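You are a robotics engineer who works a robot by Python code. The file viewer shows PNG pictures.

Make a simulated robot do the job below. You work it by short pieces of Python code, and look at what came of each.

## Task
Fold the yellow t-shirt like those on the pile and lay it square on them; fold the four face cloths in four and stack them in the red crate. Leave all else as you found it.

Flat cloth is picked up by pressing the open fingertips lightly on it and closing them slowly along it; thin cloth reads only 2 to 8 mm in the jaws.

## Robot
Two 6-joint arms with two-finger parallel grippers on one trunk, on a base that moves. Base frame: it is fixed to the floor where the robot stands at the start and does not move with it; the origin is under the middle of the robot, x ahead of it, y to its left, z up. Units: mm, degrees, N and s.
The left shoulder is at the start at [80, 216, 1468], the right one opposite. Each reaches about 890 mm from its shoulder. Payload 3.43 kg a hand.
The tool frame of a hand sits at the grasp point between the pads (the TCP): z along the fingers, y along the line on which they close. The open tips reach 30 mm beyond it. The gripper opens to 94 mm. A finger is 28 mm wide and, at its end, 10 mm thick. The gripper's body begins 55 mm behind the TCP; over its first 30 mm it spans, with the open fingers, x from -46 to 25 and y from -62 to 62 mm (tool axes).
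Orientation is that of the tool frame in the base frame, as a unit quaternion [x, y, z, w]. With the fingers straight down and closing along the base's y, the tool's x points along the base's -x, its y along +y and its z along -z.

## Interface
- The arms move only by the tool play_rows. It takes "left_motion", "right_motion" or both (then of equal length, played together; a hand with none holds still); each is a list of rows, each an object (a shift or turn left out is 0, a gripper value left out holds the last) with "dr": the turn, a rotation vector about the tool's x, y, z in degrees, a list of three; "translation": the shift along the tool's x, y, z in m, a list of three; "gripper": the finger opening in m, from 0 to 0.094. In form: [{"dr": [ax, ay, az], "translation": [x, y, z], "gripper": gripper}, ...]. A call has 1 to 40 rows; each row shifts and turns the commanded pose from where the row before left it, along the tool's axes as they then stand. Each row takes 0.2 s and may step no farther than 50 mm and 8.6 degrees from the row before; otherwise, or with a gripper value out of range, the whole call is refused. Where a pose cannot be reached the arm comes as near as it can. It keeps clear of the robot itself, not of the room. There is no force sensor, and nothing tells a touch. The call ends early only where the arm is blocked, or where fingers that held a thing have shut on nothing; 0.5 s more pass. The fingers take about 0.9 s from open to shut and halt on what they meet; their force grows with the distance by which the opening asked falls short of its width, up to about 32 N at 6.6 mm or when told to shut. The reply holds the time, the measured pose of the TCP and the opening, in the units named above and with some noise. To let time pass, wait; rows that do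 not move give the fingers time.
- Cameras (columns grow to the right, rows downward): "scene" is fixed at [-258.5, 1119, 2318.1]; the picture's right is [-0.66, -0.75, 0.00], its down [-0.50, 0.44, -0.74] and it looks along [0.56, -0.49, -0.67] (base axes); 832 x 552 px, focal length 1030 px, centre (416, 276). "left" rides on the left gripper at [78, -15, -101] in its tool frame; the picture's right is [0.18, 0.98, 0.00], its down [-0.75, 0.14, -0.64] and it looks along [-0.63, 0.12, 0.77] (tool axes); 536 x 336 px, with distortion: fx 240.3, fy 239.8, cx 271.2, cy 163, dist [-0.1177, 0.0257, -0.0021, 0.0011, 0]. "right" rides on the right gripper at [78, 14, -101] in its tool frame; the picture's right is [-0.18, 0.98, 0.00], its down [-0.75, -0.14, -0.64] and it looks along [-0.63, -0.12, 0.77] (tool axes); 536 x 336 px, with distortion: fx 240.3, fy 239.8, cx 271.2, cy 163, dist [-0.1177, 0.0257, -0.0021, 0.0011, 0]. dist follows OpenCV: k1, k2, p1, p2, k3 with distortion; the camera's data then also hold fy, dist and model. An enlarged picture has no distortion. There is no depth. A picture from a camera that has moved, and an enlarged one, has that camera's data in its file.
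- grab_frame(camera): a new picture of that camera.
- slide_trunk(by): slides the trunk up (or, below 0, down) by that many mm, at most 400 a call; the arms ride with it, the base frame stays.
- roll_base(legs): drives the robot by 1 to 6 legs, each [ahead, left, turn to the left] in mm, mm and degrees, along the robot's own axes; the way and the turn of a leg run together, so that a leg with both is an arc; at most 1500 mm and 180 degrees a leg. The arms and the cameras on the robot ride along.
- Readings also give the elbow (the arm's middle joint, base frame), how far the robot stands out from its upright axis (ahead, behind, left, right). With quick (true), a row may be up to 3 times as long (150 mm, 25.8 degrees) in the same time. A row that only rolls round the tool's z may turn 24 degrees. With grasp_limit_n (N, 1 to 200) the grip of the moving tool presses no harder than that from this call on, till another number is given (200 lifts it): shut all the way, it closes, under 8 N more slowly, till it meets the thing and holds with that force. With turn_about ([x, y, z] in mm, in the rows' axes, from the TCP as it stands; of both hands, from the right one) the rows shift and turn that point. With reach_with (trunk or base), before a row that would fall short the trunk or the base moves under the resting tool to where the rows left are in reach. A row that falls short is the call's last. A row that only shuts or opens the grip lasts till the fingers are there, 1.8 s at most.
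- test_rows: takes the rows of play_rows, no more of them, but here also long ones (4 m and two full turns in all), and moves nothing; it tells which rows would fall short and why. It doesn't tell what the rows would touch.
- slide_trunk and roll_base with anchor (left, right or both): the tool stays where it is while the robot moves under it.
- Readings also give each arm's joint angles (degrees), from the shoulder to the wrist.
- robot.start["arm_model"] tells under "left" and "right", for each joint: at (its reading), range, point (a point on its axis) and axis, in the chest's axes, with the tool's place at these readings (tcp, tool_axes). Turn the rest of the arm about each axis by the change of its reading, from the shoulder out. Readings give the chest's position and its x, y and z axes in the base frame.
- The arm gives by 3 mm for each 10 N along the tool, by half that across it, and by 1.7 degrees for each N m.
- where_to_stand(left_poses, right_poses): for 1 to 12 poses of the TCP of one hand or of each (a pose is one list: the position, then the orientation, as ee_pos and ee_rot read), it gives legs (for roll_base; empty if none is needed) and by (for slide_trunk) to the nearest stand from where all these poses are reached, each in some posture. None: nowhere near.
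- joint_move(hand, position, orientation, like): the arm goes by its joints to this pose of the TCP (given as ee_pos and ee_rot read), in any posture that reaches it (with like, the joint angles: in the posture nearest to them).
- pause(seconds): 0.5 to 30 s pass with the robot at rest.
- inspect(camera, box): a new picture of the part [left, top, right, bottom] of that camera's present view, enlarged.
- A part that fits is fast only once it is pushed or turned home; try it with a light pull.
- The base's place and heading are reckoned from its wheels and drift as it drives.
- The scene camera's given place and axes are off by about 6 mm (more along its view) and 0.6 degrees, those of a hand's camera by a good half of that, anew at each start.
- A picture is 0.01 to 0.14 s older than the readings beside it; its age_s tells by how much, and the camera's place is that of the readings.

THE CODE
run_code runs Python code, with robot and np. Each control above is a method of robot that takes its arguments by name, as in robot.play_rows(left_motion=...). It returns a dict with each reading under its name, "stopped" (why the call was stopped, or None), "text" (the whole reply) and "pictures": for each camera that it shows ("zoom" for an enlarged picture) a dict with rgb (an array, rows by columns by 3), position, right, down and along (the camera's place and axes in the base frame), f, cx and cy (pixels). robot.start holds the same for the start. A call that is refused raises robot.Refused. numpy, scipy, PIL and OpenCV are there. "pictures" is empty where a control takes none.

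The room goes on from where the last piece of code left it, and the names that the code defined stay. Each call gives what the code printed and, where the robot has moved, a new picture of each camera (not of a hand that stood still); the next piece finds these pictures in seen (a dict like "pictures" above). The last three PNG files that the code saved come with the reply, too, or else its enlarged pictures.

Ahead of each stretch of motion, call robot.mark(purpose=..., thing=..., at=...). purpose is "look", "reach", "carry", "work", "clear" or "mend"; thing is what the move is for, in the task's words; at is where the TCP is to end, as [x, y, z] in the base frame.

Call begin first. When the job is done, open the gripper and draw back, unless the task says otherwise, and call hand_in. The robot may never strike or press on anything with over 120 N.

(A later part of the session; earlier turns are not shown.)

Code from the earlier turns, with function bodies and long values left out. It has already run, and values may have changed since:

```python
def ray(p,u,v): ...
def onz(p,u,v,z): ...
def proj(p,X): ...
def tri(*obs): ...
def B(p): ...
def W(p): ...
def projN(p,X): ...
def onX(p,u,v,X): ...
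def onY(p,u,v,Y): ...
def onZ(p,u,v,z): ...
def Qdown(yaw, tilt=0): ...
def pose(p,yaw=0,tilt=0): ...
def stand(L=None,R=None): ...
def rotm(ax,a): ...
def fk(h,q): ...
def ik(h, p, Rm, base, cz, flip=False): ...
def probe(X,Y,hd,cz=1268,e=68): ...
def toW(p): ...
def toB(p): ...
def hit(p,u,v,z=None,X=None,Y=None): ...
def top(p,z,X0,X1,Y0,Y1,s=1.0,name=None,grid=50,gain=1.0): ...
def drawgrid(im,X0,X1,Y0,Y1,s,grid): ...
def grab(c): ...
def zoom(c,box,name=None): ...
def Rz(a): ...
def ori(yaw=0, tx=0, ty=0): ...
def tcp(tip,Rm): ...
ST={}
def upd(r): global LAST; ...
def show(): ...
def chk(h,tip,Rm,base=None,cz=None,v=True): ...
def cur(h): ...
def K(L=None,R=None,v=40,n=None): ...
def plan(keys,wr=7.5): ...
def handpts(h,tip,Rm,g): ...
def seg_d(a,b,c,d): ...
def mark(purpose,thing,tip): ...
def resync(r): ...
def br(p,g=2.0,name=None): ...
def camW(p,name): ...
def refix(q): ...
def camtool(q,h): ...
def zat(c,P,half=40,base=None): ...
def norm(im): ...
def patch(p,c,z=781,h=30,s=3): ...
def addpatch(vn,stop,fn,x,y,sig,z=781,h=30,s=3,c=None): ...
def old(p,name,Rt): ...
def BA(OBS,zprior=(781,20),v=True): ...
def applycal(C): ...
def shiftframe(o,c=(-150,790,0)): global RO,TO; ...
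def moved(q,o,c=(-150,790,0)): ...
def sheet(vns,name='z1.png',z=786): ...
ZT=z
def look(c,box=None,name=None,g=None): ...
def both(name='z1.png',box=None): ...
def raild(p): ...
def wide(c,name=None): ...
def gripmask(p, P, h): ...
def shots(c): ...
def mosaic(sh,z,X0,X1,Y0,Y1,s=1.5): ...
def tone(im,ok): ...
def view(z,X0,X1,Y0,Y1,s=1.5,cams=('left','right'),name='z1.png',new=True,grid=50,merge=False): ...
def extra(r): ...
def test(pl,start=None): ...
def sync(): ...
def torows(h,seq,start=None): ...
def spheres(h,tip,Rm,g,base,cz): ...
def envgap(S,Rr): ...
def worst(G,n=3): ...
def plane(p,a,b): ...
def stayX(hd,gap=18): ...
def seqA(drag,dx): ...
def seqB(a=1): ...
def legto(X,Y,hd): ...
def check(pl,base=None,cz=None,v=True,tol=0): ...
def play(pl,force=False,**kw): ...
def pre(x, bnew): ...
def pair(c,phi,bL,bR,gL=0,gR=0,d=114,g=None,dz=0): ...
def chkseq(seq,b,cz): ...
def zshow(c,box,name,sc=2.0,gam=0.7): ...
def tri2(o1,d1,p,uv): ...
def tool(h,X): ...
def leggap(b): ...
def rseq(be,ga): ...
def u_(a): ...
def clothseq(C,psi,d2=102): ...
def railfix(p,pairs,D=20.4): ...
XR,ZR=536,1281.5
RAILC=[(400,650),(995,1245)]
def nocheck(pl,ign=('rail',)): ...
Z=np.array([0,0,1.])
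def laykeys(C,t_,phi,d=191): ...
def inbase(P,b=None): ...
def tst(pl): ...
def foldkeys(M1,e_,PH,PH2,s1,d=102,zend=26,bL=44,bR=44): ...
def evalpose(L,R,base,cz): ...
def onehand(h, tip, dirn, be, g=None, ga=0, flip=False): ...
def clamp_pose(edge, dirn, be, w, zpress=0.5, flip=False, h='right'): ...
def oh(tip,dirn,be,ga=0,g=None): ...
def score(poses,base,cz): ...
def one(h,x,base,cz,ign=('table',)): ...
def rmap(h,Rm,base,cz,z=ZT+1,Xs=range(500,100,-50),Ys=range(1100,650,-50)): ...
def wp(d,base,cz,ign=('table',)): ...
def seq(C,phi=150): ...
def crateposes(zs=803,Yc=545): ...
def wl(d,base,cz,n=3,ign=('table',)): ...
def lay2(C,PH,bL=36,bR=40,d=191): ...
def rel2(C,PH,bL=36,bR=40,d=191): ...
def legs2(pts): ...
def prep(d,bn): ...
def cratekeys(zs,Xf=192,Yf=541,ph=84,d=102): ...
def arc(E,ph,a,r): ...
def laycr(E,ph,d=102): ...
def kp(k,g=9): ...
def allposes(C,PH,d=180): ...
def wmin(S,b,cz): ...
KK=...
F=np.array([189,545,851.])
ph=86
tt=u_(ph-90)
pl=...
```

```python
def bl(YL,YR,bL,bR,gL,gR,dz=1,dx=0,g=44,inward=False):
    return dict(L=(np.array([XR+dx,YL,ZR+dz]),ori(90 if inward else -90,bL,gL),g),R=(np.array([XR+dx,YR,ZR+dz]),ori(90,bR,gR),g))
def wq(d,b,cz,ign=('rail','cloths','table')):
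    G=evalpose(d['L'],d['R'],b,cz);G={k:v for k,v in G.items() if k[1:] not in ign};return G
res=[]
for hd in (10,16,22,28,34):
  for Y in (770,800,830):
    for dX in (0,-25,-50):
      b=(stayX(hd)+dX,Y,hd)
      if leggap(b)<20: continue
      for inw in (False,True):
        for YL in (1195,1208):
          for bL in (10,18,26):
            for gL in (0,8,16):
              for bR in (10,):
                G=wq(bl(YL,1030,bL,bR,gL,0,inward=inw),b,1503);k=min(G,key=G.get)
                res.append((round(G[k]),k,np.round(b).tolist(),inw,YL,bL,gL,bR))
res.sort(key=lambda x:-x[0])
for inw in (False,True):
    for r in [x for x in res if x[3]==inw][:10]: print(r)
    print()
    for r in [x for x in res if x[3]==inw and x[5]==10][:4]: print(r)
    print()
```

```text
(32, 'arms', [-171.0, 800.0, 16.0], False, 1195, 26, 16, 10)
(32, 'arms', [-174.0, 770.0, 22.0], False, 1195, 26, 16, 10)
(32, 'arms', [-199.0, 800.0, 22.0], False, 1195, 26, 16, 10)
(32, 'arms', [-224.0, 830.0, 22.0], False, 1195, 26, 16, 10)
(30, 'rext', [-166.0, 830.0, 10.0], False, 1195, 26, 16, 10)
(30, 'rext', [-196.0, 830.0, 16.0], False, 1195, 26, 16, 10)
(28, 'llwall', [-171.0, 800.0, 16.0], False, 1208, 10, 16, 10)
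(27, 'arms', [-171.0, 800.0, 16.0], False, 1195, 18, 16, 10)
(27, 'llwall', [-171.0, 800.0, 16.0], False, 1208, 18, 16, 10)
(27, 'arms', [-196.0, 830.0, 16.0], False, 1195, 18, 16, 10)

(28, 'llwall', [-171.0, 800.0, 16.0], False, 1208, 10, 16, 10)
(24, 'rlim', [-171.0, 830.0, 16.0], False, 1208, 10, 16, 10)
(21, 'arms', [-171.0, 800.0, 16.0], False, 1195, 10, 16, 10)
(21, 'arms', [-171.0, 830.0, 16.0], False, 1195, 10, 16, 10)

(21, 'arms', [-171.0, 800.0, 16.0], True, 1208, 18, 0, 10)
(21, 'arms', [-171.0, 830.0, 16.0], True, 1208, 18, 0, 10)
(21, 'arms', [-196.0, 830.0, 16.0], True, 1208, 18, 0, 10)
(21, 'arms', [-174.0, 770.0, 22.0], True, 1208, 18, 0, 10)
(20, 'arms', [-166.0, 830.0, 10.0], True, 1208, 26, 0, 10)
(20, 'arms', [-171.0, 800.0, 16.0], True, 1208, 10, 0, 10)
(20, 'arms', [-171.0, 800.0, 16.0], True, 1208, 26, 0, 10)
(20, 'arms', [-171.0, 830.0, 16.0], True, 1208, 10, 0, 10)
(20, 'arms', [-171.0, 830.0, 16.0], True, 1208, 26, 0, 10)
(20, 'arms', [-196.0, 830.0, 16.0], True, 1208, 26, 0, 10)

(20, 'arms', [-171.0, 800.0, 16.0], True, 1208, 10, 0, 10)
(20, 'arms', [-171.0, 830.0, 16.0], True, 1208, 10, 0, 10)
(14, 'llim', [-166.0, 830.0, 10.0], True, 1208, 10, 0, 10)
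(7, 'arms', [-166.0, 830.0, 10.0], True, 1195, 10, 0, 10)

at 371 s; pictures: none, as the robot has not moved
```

```python
for b in [(-173,800,16),(-178,810,17),(-185,815,18),(-190,820,19),(-180,800,20)]:
    print(b,round(leggap(b)),round(stayX(b[2])))
    for d in [bl(1202,1030,22,5,10,0),bl(1202,1030,22,10,10,0),bl(1202,1030,26,15,10,0,dz=35,dx=-7),bl(1200,1030,32,26,10,0,dz=64,dx=-31),bl(1195,1023,42,36,10,0,dz=90,dx=-46),bl(1180,1008,52,50,10,0,dz=90,dx=-111)]:
        print('   ',worst(wq(d,b,1503),4))
```

```text
(-173, 800, 16) 133 -171
    [('rreach', -99), ('llwall', 17), ('lwall', 46), ('llim', 47)]
    [('llwall', 17), ('rext', 33), ('rwall', 34), ('lwall', 46)]
    [('llwall', 17), ('rlim', 27), ('llim', 38), ('rwall', 50)]
    [('rlim', 13), ('llwall', 18), ('llim', 28), ('arms', 51)]
    [('rlim', 14), ('llwall', 22), ('llim', 34), ('arms', 53)]
    [('rlim', 22), ('llwall', 36), ('llim', 36), ('arms', 53)]
(-178, 810, 17) 127 -172
    [('rreach', -99), ('llwall', 17), ('lwall', 46), ('llim', 51)]
    [('llwall', 17), ('rwall', 34), ('rlim', 38), ('lwall', 46)]
    [('llwall', 17), ('rlim', 21), ('llim', 42), ('rwall', 50)]
    [('rlim', 10), ('llwall', 18), ('llim', 31), ('arms', 51)]
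    [('rlim', 11), ('llwall', 22), ('llim', 37), ('arms', 53)]
    [('rlim', 20), ('llwall', 36), ('llim', 38), ('arms', 53)]
(-185, 815, 18) 127 -172
    [('rreach', -99), ('llwall', 17), ('lwall', 46), ('llim', 58)]
    [('llwall', 17), ('rwall', 34), ('rlim', 37), ('lwall', 46)]
    [('llwall', 17), ('rlim', 20), ('llim', 48), ('rwall', 50)]
    [('rlim', 9), ('llwall', 18), ('llim', 36), ('arms', 51)]
    [('rlim', 11), ('llwall', 22), ('llim', 42), ('arms', 53)]
    [('rlim', 20), ('llwall', 36), ('llim', 42), ('arms', 53)]
(-190, 820, 19) 127 -173
    [('rext', 7), ('llwall', 17), ('rwall', 25), ('lwall', 46)]
    [('llwall', 17), ('rlim', 33), ('rwall', 34), ('lwall', 46)]
    [('llwall', 17), ('rlim', 18), ('rwall', 50), ('arms', 52)]
    [('rlim', 7), ('llwall', 18), ('llim', 40), ('arms', 51)]
    [('rlim', 10), ('llwall', 22), ('llim', 45), ('arms', 53)]
    [('rlim', 19), ('llwall', 36), ('llim', 45), ('arms', 53)]
(-180, 800, 20) 138 -173
    [('rext', 10), ('llwall', 17), ('rwall', 25), ('lwall', 46)]
    [('llwall', 17), ('rlim', 33), ('rwall', 34), ('lwall', 46)]
    [('llwall', 17), ('rlim', 18), ('rwall', 50), ('llim', 52)]
    [('rlim', 7), ('llwall', 18), ('llim', 39), ('arms', 51)]
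    [('rlim', 9), ('llwall', 22), ('llim', 44), ('arms', 53)]
    [('rlim', 18), ('llwall', 36), ('llim', 44), ('arms', 53)]
at 371 s; pictures: none, as the robot has not moved
```

```python
bn=(-180,805,18)
lg,gm=legs2([(-240,745,6),bn]);print(lg,gm)
lg1,gm1=legs2([bn]);print(lg1,gm1)
mark('reach','blue face cloth',[XR,1116,ZR])
r=robot.roll_base(legs=lg1 if gm1>20 else lg);resync(r)
r=robot.slide_trunk(by=1503-ST['cz']);resync(r);show()
k=[K(**bl(1075,905,50,48,5,0,dz=-35,dx=-165,g=50)),K(**bl(1165,998,44,40,9,0,dz=55,dx=-80,g=50)),K(**bl(1196,1028,32,28,10,0,dz=64,dx=-33,g=50),n=3)]
pl=plan(k);check(pl)
```

```text
[[9.220794739769111, 63.20776040974843, 5.978975721426714], [71.29379004681806, 46.29872860423278, 12.0]] 50.80051828780191
[[84.77403001778681, 112.19194961015954, 17.978975721426714]] 49.5988168668423
left tip [ 317.7  923.8 1127.1] z [0.52, 0.17, -0.84] w 50.4 q [-40.6, 13.8, 0.0, 113.8, -21.2, -100.8, -58.3]
right tip [ 368.7  761.7 1127. ] z [0.52, 0.17, -0.84] w 50.1 q [-0.8, 0.1, 0.0, 131.7, -0.6, -98.8, -89.3]
base [-178.9  806.    18.1] cz 1502.8 t 374.9 stopped None out [540.0, 380.0, 370.0, 340.0]
rows 12 [('rlim', (9, 10)), ('llwall', (22, 11)), ('rbody', (28, 0)), ('llim', (32, 11)), ('lstay', (43, 0))] issues 0 []
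at 375 s; pictures: scene, right, left
```

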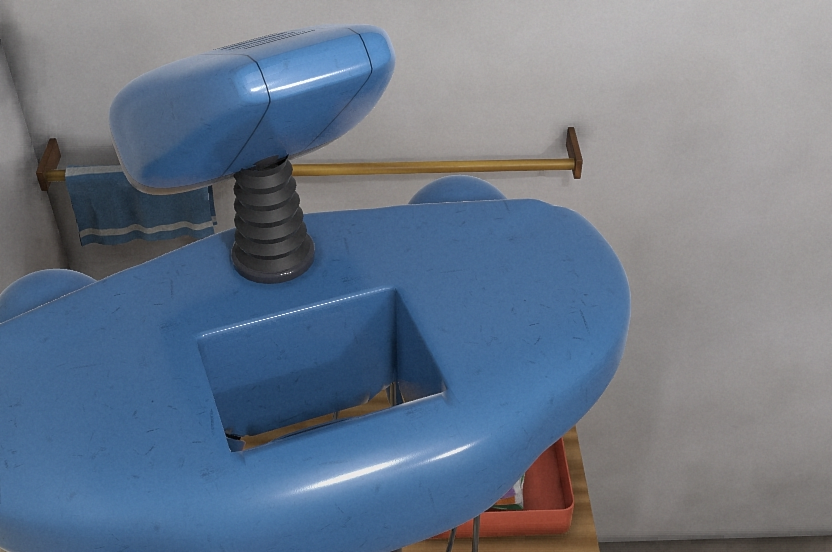

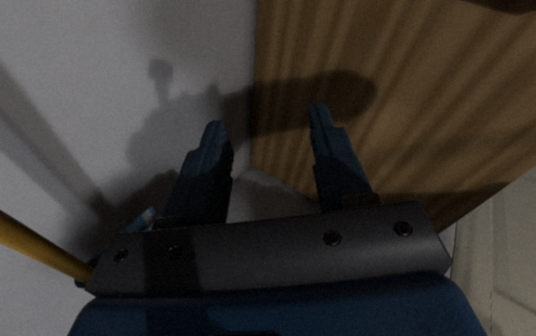

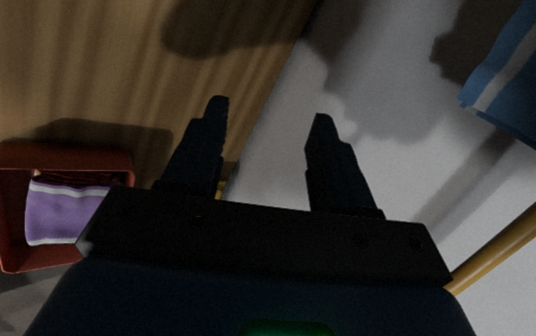

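```python
qR=zshow('right',[215,130,315,200],'a.png',sc=1.6,gam=0.6)
view(ZT,400,680,1100,1380,s=2.4,cams=('right',),name='b.png',grid=50)
view(849,200,420,560,760,s=2.4,cams=('left',),name='c.png',grid=50)
```

```text
at 375 s; pictures: a.png, b.png, c.png
```

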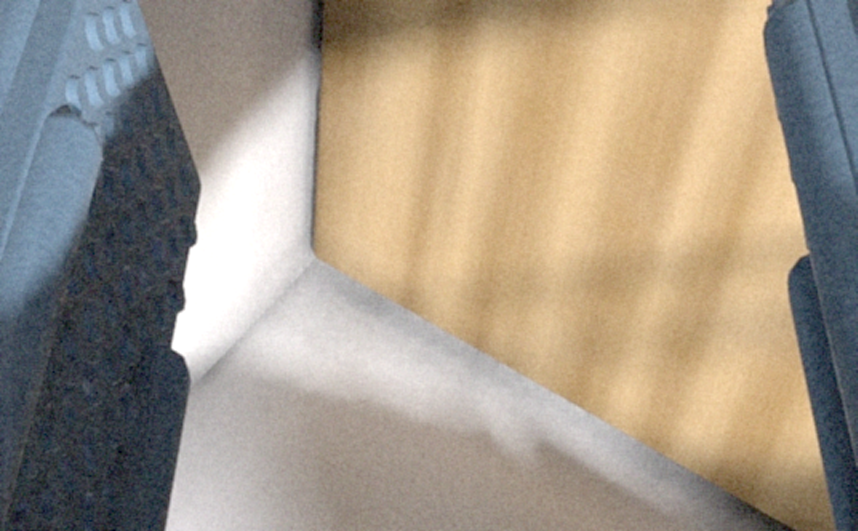

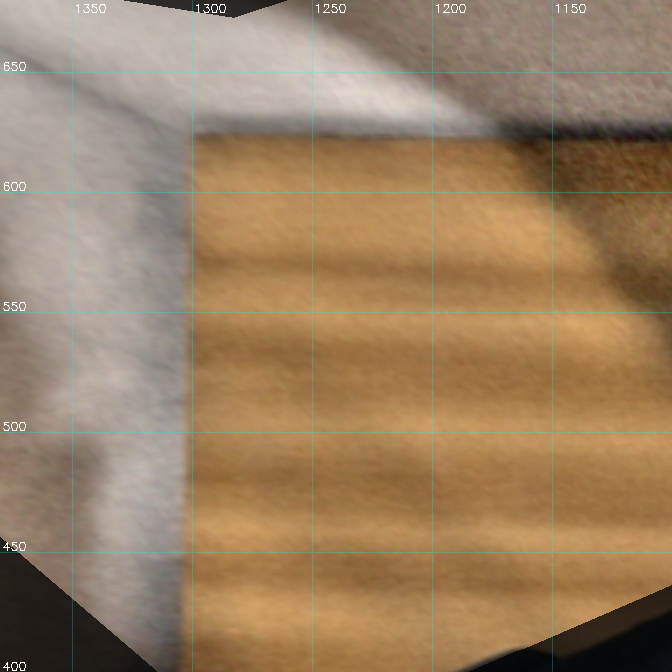

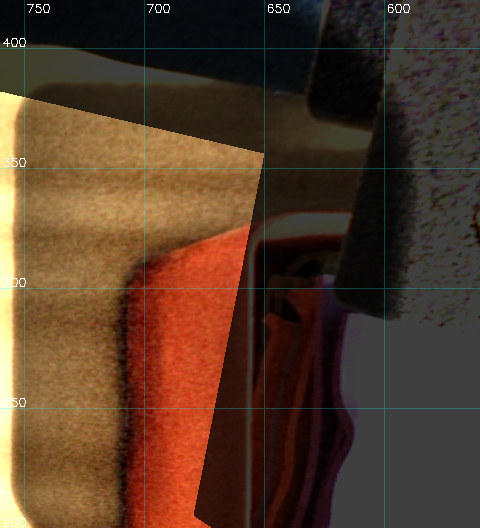

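```python
shiftframe([1,0,0.9],c=(612,676,0));show()
pl=plan(k);check(pl);play(pl);show()
qL=zshow('left',[130,10,410,190],'a.png',sc=1.6,gam=0.6);qR=zshow('right',[130,10,410,190],'b.png',sc=1.6,gam=0.6)
view(ZR+12,460,620,940,1330,s=1.8,cams=('left','right'),name='c.png',grid=50)
```

```text
left tip [ 314.9  919.2 1127.1] z [0.51, 0.18, -0.84] w 50.4 q [-40.6, 13.8, 0.0, 113.8, -21.2, -100.8, -58.3]
right tip [ 368.4  757.9 1127. ] z [0.52, 0.18, -0.84] w 50.1 q [-0.8, 0.1, 0.0, 131.7, -0.6, -98.8, -89.3]
base [-179.9  793.6   19. ] cz 1502.8 t 374.9 stopped None out [540.0, 380.0, 370.0, 340.0]
rows 13 [('rlim', (10, 8)), ('llwall', (22, 12)), ('rbody', (30, 0)), ('llim', (36, 11)), ('lstay', (41, 0))] issues 0 []
rows 13 left err [0.6 0.3 0.1] rot 0.2 w 50.4 | right err [ 0.9  0.1 -0.4] rot 0.3 w 50.1
left tip [ 503.7 1196.4 1345.7] z [0.53, 0.17, -0.83] w 50.4 q [-5.4, 56.9, 0.0, 79.8, -2.3, -103.0, -104.8]
right tip [ 503.9 1028.  1345.1] z [0.47, -0.0, -0.88] w 50.1 q [-25.1, 61.6, 0.0, 71.5, -20.7, -110.9, -57.0]
base [-179.1  793.9   19. ] cz 1502.8 t 378.8 stopped None out [810.0, 380.0, 370.0, 340.0]
at 379 s; pictures: scene, right, left, a.png, b.png, c.png
```

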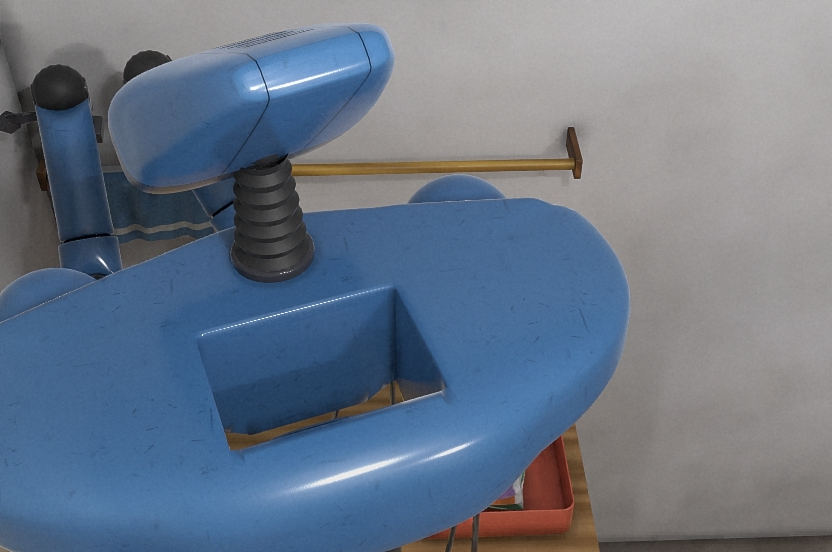

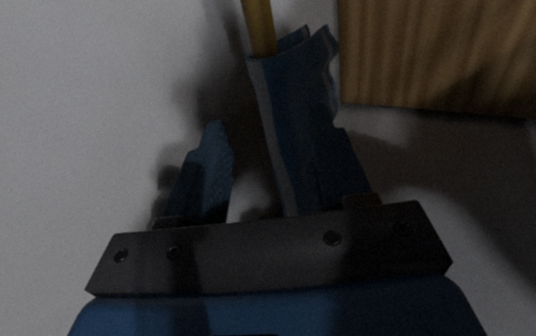

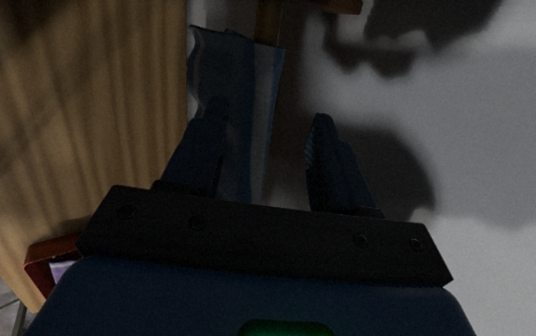

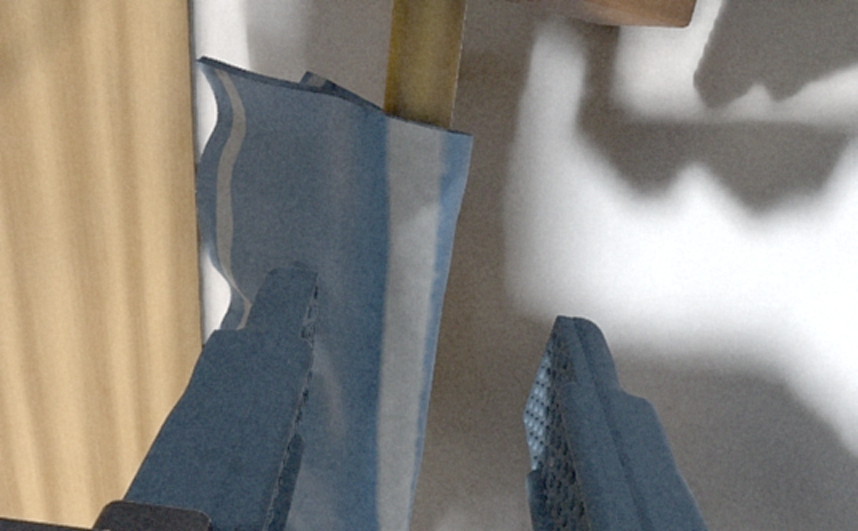

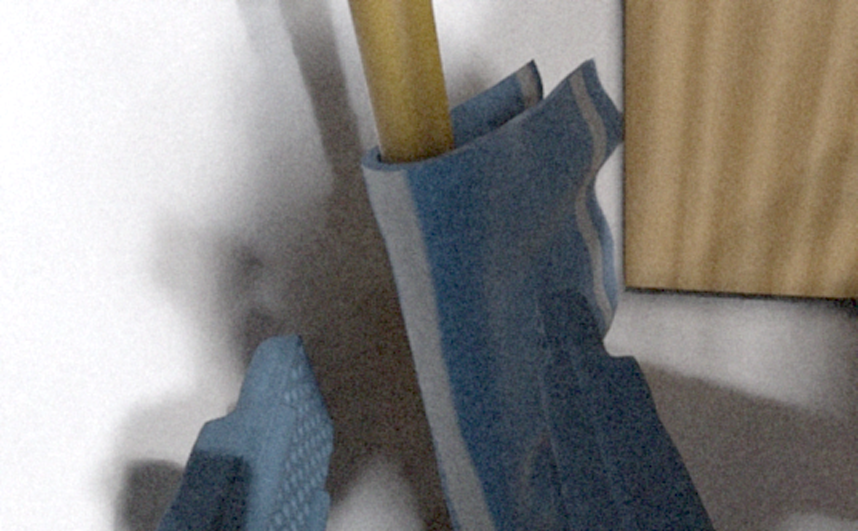

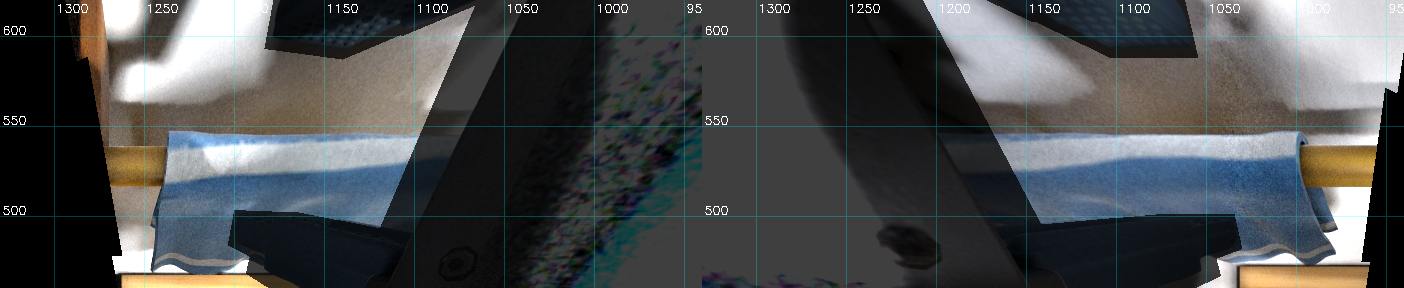

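```python
rl=railfix(qL,[((393,5),(465,5)),((386,100),(455,105))]);print(rl)
rr=railfix(qR,[((350,5),(433,5)),((377,140),(453,135))]);print(rr)
def ang(q,u,v,xr,R=13.7):
    o,d=ray(q,u,v);p=np.array([o[0]-xr,o[2]-ZR]);e=np.array([d[0],d[2]]);a=e@e;b=p@e;c=p@p-R*R;D=b*b-a*c
    if D<0: return None
    t=(-b-np.sqrt(D))/a;x=p+t*e;return round(np.degrees(np.arctan2(x[0],x[1]))),round(o[1]+t*d[1])
for uv in [(386,122),(440,133),(384,230),(436,230),(381,320),(430,320)]: print('L',uv,ang(qL,*uv,534.3))
for uv in [(406,170),(370,172),(430,270),(395,275),(440,330)]: print('R',uv,ang(qR,*uv,534))
```

```text
[(np.float64(542.1), np.float64(1270.5), 'at z1281.6', [535.0, 1265.9, 1281.6]), (np.float64(539.1), np.float64(1276.5), 'at z1281.6', [535.8, 1242.6, 1281.6])]
[(np.float64(533.2), np.float64(1284.0), 'at z1281.6', [534.7, 963.4, 1281.6]), (np.float64(529.7), np.float64(1290.4), 'at z1281.6', [535.3, 995.2, 1281.6])]
L (386, 122) (-66, 1237)
L (440, 133) (1, 1236)
L (384, 230) (-55, 1209)
L (436, 230) (15, 1210)
L (381, 320) (-47, 1181)
L (430, 320) (32, 1181)
R (406, 170) (-10, 1000)
R (370, 172) None
R (430, 270) (-14, 1029)
R (395, 275) None
R (440, 330) (-11, 1050)
at 379 s; pictures: none, as the robot has not moved
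```

```python
YL,YR=1202,1030
pl=plan([K(**bl(YL-3,YR,24,15,10,0,dz=34,dx=-12),n=3),K(**bl(YL,YR,20,8,10,0,dz=1,dx=-1),n=4)])
check(pl);nocheck(pl,('rail','cloths'));play(pl,force=True);show()
both('a.png',[170,30,370,170])
```

```text
rows 7 [('lcloths', (-3, 6)), ('rcloths', (-1, 6)), ('rrail', (4, 6)), ('lrail', (5, 6)), ('rlim', (13, 0))] issues 2 [(6, 'lcloths', -3), (6, 'rcloths', -1)]
issues 2 [(6, 'lcloths', -3), (6, 'rcloths', -1)] [(6, 'lcloths', -3), (6, 'rcloths', -1)]
rows 7 left err [-0.6  0.6  0.9] rot 0.4 w 44.4 | right err [0.4 0.2 0.2] rot 0.1 w 44.1
left tip [ 534.5 1202.5 1283.4] z [0.35, 0.17, -0.92] w 44.4 q [-6.5, 65.2, 0.0, 52.7, -5.2, -95.8, -104.3]
right tip [ 535.3 1030.2 1282.7] z [0.14, 0.0, -0.99] w 44.1 q [-18.7, 78.1, 0.0, 27.8, -4.9, -99.5, -53.5]
base [-179.6  794.1   19. ] cz 1502.8 t 380.8 stopped None out [840.0, 380.0, 370.0, 340.0]
at 381 s; pictures: scene, right, left, a.png
```

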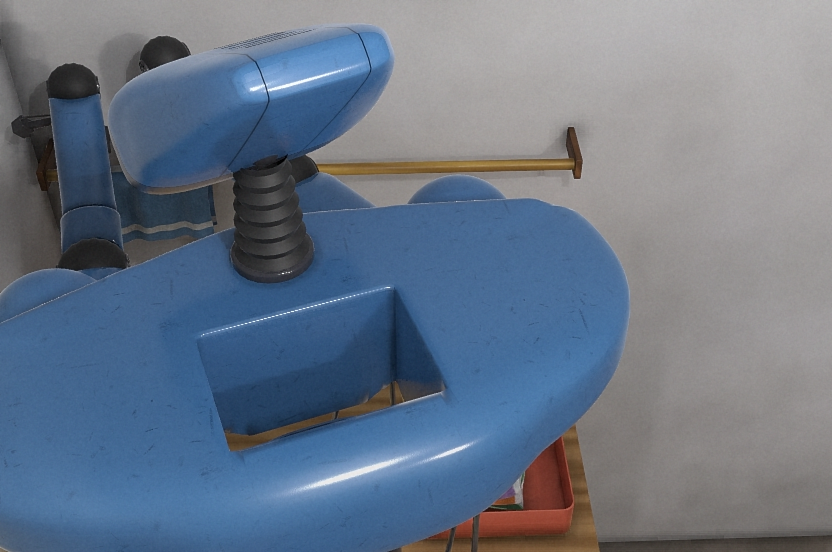

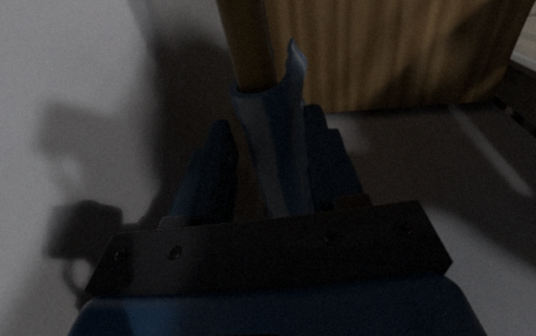

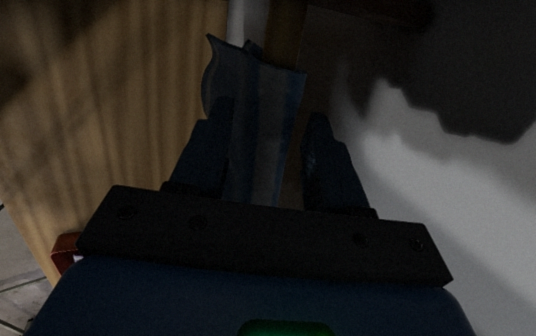

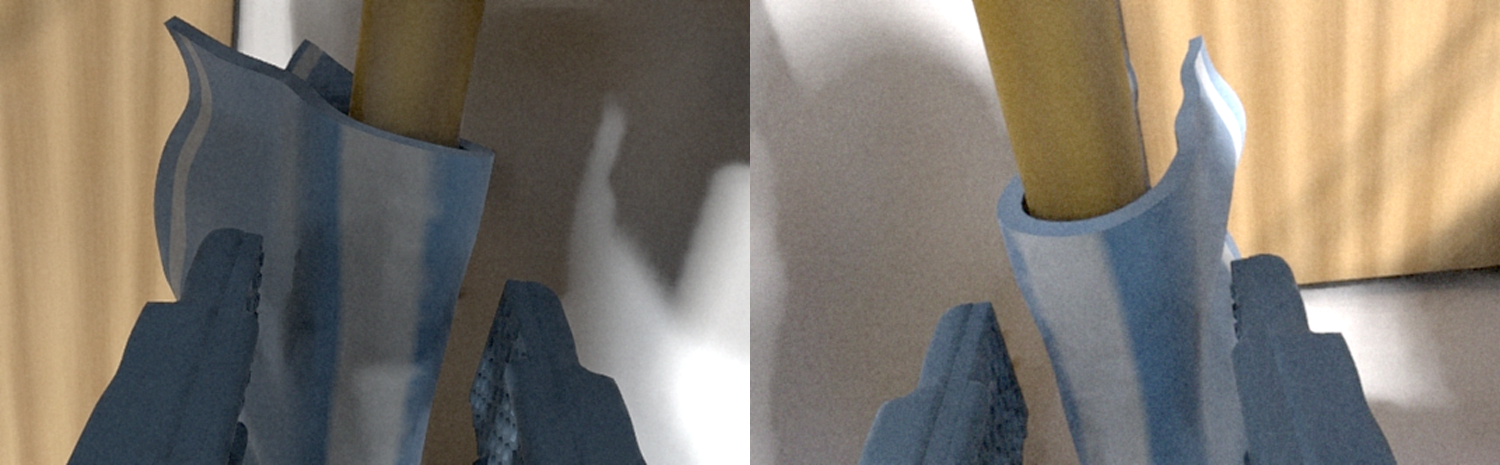

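```python
def bl2(bL,bR,dz,dxL,dxR,g=0,dy=0):
    return dict(L=(np.array([XR+dxL,YL+dy,ZR+dz]),ori(-90,bL,10),g),R=(np.array([XR+dxR,YR+dy,ZR+dz]),ori(90,bR,0),g))
pl=plan([K(**bl2(20,8,1,-1,-1),n=1),K(**bl2(20,8,1,-1,-1),n=2)])
play(pl,force=True,grasp_limit_n=10);show()
mark('carry','blue face cloth',[255,860,800])
pl=plan([K(**bl2(20,10,16,-6,-3),n=8),K(**bl2(20,10,16,-6,-3),n=2),K(**bl2(23,16,35,-11,-8),n=4)])
play(pl,force=True);show()
both('a.png',[170,10,370,170])
```

```text
issues 12 [(0, 'lrail', -8), (0, 'lcloths', -6), (0, 'rrail', -6), (0, 'rcloths', -4), (1, 'lrail', -8)] [(2, 'rrail', -6), (2, 'rcloths', -4)]
rows 3 left err [-0.1  0.8  0.5] rot 0.2 w 25.2 | right err [ 1.  -0.1  0.5] rot 0.2 w 24.0
left tip [ 535.  1202.7 1283. ] z [0.34, 0.17, -0.92] w 25.2 q [-6.5, 65.5, 0.0, 52.1, -5.2, -95.6, -104.1]
right tip [ 535.9 1029.9 1283. ] z [0.14, -0.0, -0.99] w 24.0 q [-18.6, 79.0, 0.0, 26.0, -4.8, -98.7, -53.4]
base [-179.8  793.6   19. ] cz 1502.8 t 383.2 stopped None out [830.0, 380.0, 370.0, 340.0]
issues 5 [(0, 'lrail', -5), (0, 'lcloths', -3), (0, 'rrail', -2), (0, 'rcloths', 0), (1, 'lrail', -2)] [(0, 'rcloths', 0), (1, 'lrail', -2)]
rows 14 left err [-0.7  0.6  0.5] rot 0.3 w 6.3 | right err [ 0.  -0.1  0.6] rot 0.3 w 6.0
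left tip [ 524.2 1202.5 1317. ] z [0.38, 0.17, -0.91] w 6.3 q [-6.0, 64.2, 0.0, 60.8, -4.4, -100.5, -104.7]
right tip [ 528.1 1029.8 1317.1] z [0.28, -0.0, -0.96] w 6.0 q [-20.8, 70.4, 0.0, 49.6, -10.8, -107.3, -54.7]
base [-180.1  793.9   19. ] cz 1502.8 t 386.9 stopped None out [810.0, 380.0, 370.0, 340.0]
at 388 s; pictures: scene, right, left, a.png
```

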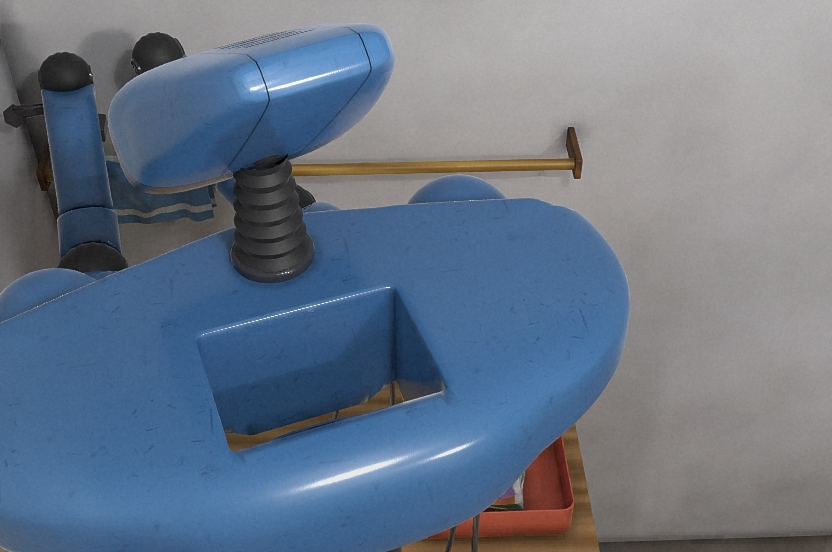

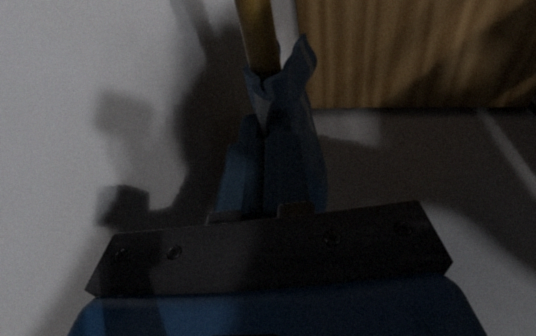

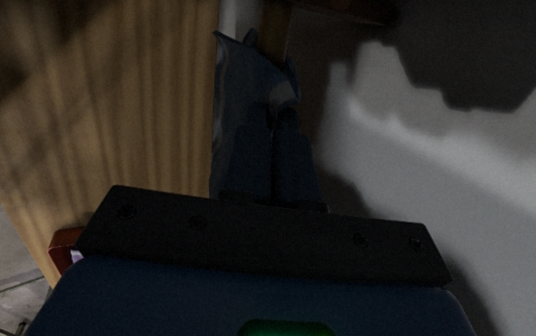

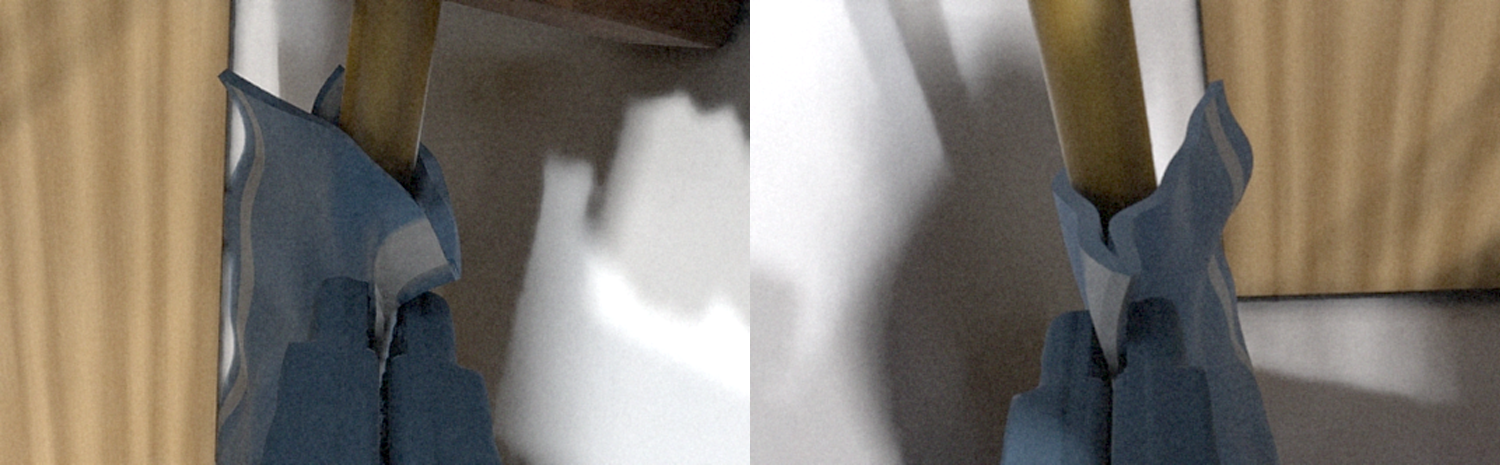

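```python
RAILC[:]=[]
b=tuple(ST['base']);res=[]
for cz in (1370,1400):
    for Cc in [(x,y) for x in (290,320,350,380) for y in (960,1000,1040)]:
        for ph_ in (146,155,164):
            m=wmin(allposes(Cc,ph_,172),b,cz);res.append((round(m[0]),cz,Cc,ph_,m[1:]))
res.sort(key=lambda x:-x[0])
for r in res[:10]: print(r)
```

```text
(30, 1370, (380, 1040), 164, ('l6', 'lstay'))
(21, 1370, (290, 1000), 146, ('l6', 'lstay'))
(21, 1370, (290, 1040), 146, ('l2', 'rbody'))
(21, 1370, (290, 1040), 155, ('l7', 'rbody'))
(21, 1400, (290, 1040), 155, ('l0', 'lbody'))
(21, 1400, (320, 1040), 164, ('l6', 'lbody'))
(20, 1370, (380, 1000), 155, ('pin', 'lext'))
(20, 1370, (380, 1000), 164, ('l6', 'lstay'))
(20, 1400, (290, 1000), 146, ('l0', 'lbody'))
(20, 1400, (290, 1040), 146, ('l2', 'rbody'))
at 388 s; pictures: none, as the robot has not moved
```

```python
C=np.array([372,1035,ZT]);PH=162;t_=u_(PH-90);dd=173
mark('carry','blue face cloth',C-62*t_+17*Z)
Yc=(YL+YR)/2
pl=plan([K(**pair([490,Yc-4,1372],90,39,36,10,0,d=dd,g=0),n=3),K(**pair([425,Yc-18,1372],90,50,50,9,0,d=dd),n=3),K(**pair([385,1085,1215],112,48,48,8,0,d=dd))],wr=7.5)
check(pl)
play(pl,grasp_limit_n=200)
r=robot.slide_trunk(by=1370-ST['cz']);resync(r);show()
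pl=plan([K(**pair([385,1105,1000],140,44,44,7,0,d=dd)),K(**pair(C+100*t_+160*Z,PH,39,41,7,0,d=dd))],wr=7.5)
check(pl);play(pl);show()
qL=zshow('left',[130,0,410,190],'a.png',sc=1.6,gam=0.6);qR=zshow('right',[130,0,410,190],'b.png',sc=1.6,gam=0.6)
```

```text
rows 11 [('rlim', (11, 1)), ('llwall', (17, 0)), ('llim', (31, 6)), ('arms', (53, 0)), ('lrail', (54, 0))] issues 0 []
Traceback (most recent call last):
  File "code158", line 6, in <module>
    play(pl,grasp_limit_n=200)
    ~~~~^^^^^^^^^^^^^^^^^^^^^^
  File "code38", line 30, in play
    if mx>(0.15 if kw.get('quick') else 0.05): raise RuntimeError('step too long %f'%mx)
                                               ^^^^^^^^^^^^^^^^^^^^^^^^^^^^^^^^^^^^^^^^^
RuntimeError: step too long 0.050089
at 388 s; pictures: none, as the robot has not moved
```

```python
pl=plan([K(**pair([490,Yc-4,1372],90,39,36,10,0,d=dd,g=0),n=3),K(**pair([425,Yc-18,1372],90,50,50,9,0,d=dd),n=3),K(**pair([385,1085,1215],112,48,48,8,0,d=dd),v=33)],wr=7.5)
check(pl)
play(pl,grasp_limit_n=200)
r=robot.slide_trunk(by=1370-ST['cz']);resync(r);show()
pl=plan([K(**pair([385,1105,1000],140,44,44,7,0,d=dd),v=33),K(**pair(C+100*t_+160*Z,PH,39,41,7,0,d=dd),v=33)],wr=7.5)
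check(pl);play(pl);show()
qL=zshow('left',[130,0,410,190],'a.png',sc=1.6,gam=0.6);qR=zshow('right',[130,0,410,190],'b.png',sc=1.6,gam=0.6)
```

```text
rows 12 [('rlim', (11, 1)), ('llwall', (17, 0)), ('llim', (31, 7)), ('arms', (53, 0)), ('lrail', (54, 0))] issues 0 []
rows 12 left err [-0.2  0.1 -0. ] rot 0.4 w 5.1 | right err [ 0.2 -0.7 -0.1] rot 0.2 w 4.8
left tip [ 352.8 1165.9 1082.7] z [0.64, 0.39, -0.66] w 5.1 q [-11.3, 15.9, 0.0, 120.9, -17.5, -90.6, -83.8]
right tip [ 418.8 1004.7 1083.2] z [0.69, 0.28, -0.67] w 4.8 q [-29.1, 23.2, 0.0, 109.7, -19.1, -88.0, -71.3]
base [-179.6  793.8   19. ] cz 1370.1 t 394.0 stopped None out [640.0, 380.0, 370.0, 340.0]
rows 8 [('llim', (39, 7)), ('arms', (42, 7)), ('rwall', (58, 7)), ('lstay', (72, 3)), ('rstay', (77, 0))] issues 0 []
rows 8 left err [-0.3 -1.   0.3] rot 0.3 w 5.1 | right err [-0.2 -0.  -0.7] rot 0.2 w 4.8
left tip [ 320.2 1155.8  941.2] z [0.08, 0.63, -0.77] w 5.1 q [-20.9, 21.1, 0.0, 89.5, -40.5, -102.3, -27.9]
right tip [ 484.9 1103.3  940.1] z [0.2, 0.62, -0.76] w 4.8 q [-17.0, 40.2, 0.0, 56.6, 25.3, -64.2, -130.4]
base [-179.6  793.8   19. ] cz 1370.1 t 396.6 stopped None out [750.0, 380.0, 370.0, 340.0]
at 398 s; pictures: scene, right, left, a.png, b.png
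```

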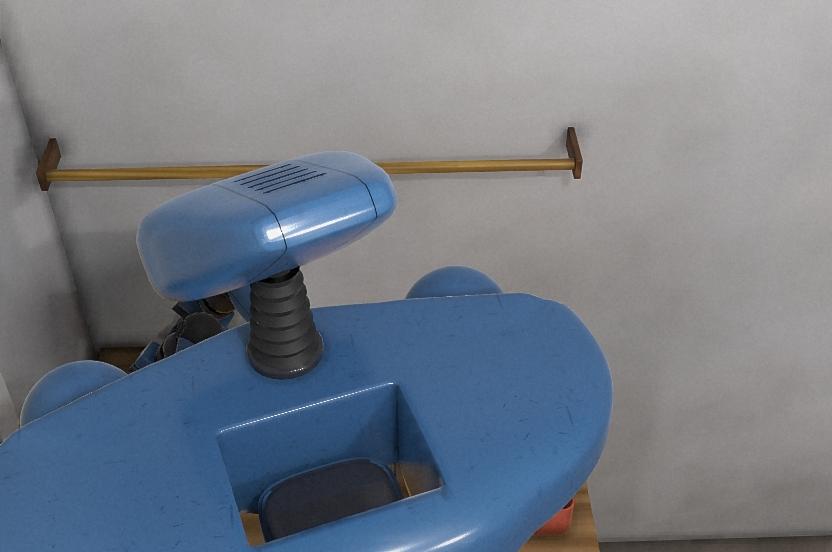

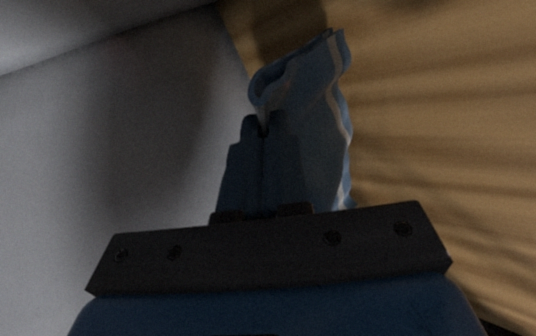

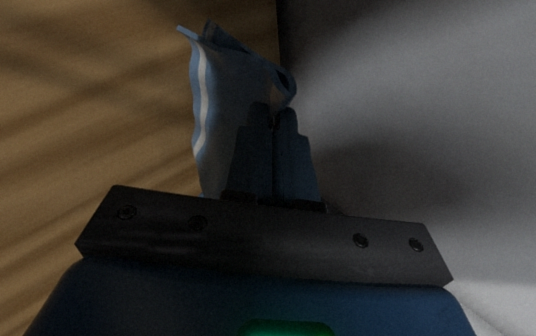

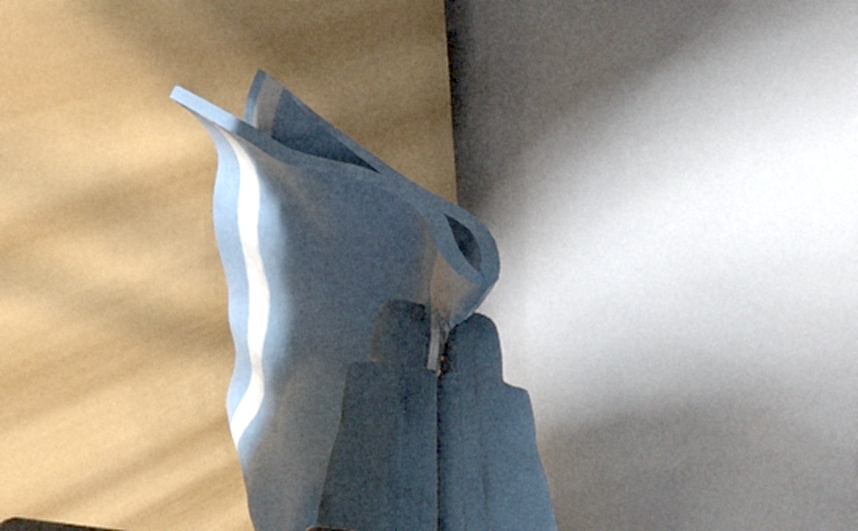

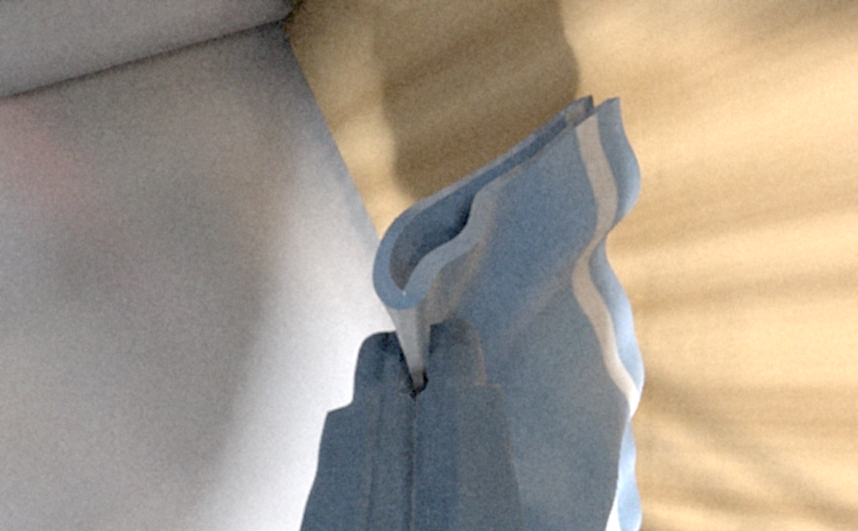

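```python
k=[K(**pair(C+88*t_+138*Z,PH,38,40,7,0,d=dd),n=1),K(**pair(C+52*t_+108*Z,PH,37,39,6,0,d=dd),n=2),K(**pair(C+15*t_+72*Z,PH,36,38,5,0,d=dd),n=2),K(**pair(C-42*t_+27*Z,PH,36,39,4,0,d=dd),n=3),K(**pair(C-62*t_+17*Z,PH,36,39,3,0,d=dd),n=2)]
pl=plan(k);check(pl);play(pl)
mark('reach','blue face cloth',C+3*Z)
pl=plan(rel2(C,PH,36,39,d=dd),wr=8);check(pl);play(pl);show()
view(ZT+7,200,550,860,1210,s=2,cams=('left','right'),name='a.png',grid=50)
```

```text
rows 10 [('lstay', (30, 9)), ('arms', (37, 8)), ('llim', (43, 0)), ('rtable', (48, 9)), ('ltable', (51, 9))] issues 0 []
rows 10 left err [ 0.6 -2.2  0.8] rot 0.6 w 5.1 | right err [-0.7 -0.3 -0.8] rot 0.0 w 4.8
rows 20 [('lstay', (28, 5)), ('lbody', (30, 8)), ('arms', (34, 19)), ('rlim', (52, 19)), ('rtable', (52, 2))] issues 0 []
rows 20 left err [-0.2 -1.  -0.1] rot 0.3 w 45.9 | right err [-0.9 -0.4 -0.8] rot 0.3 w 45.9
left tip [ 391.1 1093.3  870.8] z [0.19, -0.1, -0.98] w 45.9 q [-8.8, 29.5, 0.0, 72.0, 7.6, -91.9, -117.0]
right tip [351.7 975.1 870.1] z [0.21, -0.03, -0.98] w 45.9 q [-28.5, 24.1, 0.0, 80.7, -10.1, -98.0, -26.3]
base [-179.5  793.6   19. ] cz 1370.1 t 404.9 stopped None out [680.0, 380.0, 370.0, 340.0]
at 405 s; pictures: scene, right, left, a.png
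```

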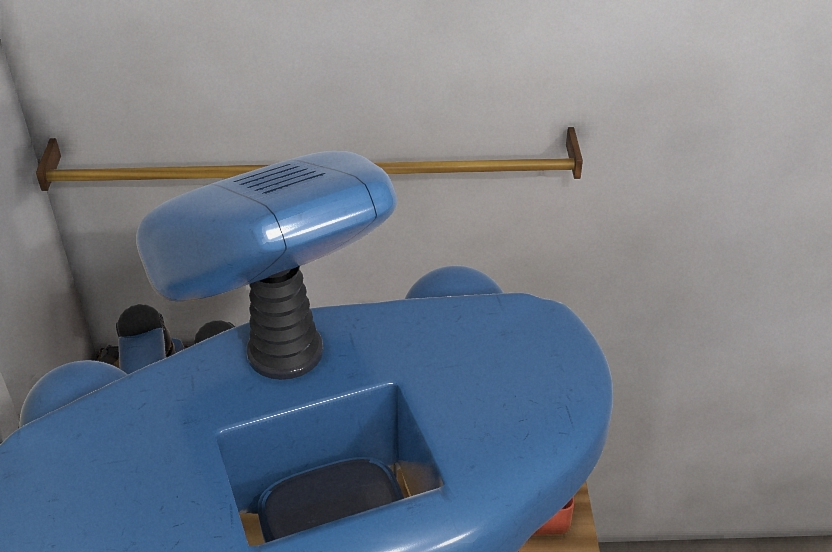

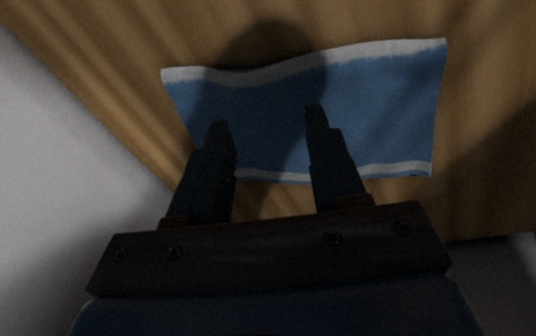

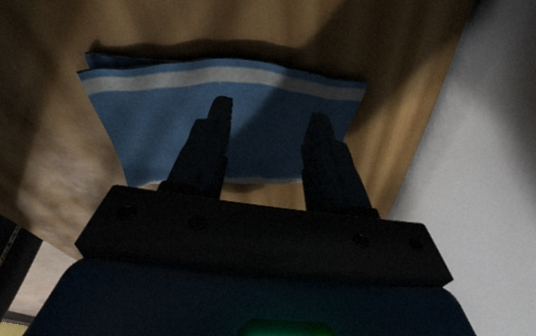

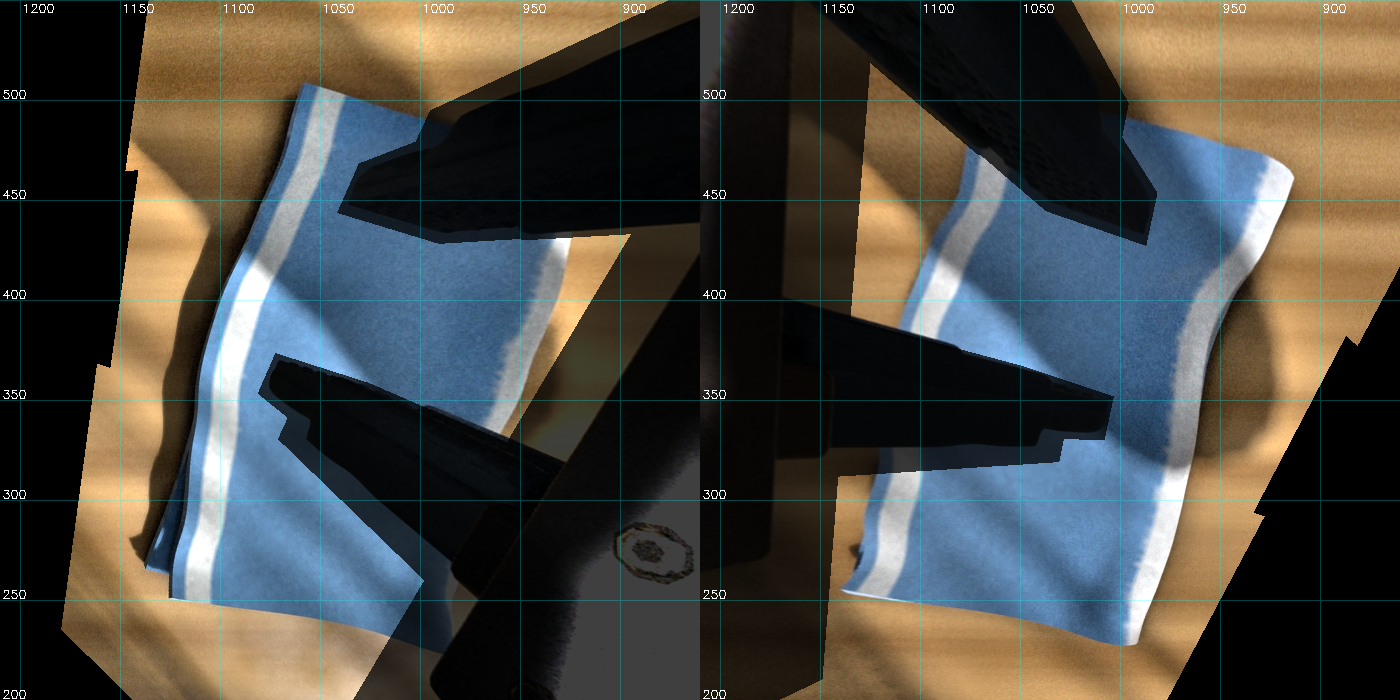

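```python
M=np.array([367.2,1028.5,ZT]);P2=74
pl=plan([K(**pair(M+28*Z,P2,3,3,-2,2,d=103,g=50),n=3),K(**pair(M+8*Z,P2,0,0,-2,2,d=102,g=50),n=2),K(**pair(M+2.8*Z,P2,0,0,-2,2,d=102,g=50),n=2)])
check(pl)
play(pl,force=True);show()
view(ZT+7,200,550,860,1210,s=2,cams=('left','right'),name='a.png',grid=50)
```

```text
rows 7 [('arms', (11, 3)), ('rlim', (61, 0)), ('lext', (64, 6)), ('llim', (76, 0)), ('rstay', (84, 0))] issues 0 []
rows 7 left err [ 0.2 -1.1  3.3] rot 0.2 w 50.1 | right err [-0.9 -0.1  2.8] rot 0.2 w 49.8
left tip [ 381.6 1076.5  787. ] z [-0.01, -0.03, -1.0] w 50.1 q [-12.8, 38.5, 0.0, 42.0, 1.8, -81.2, -112.3]
right tip [352.3 979.4 786.5] z [0.01, 0.03, -1.0] w 49.8 q [-23.8, 29.2, 0.0, 58.3, 1.1, -85.8, -31.1]
base [-181.3  793.    19. ] cz 1370.2 t 406.7 stopped None out [680.0, 380.0, 370.0, 340.0]
at 407 s; pictures: scene, right, left, a.png
```

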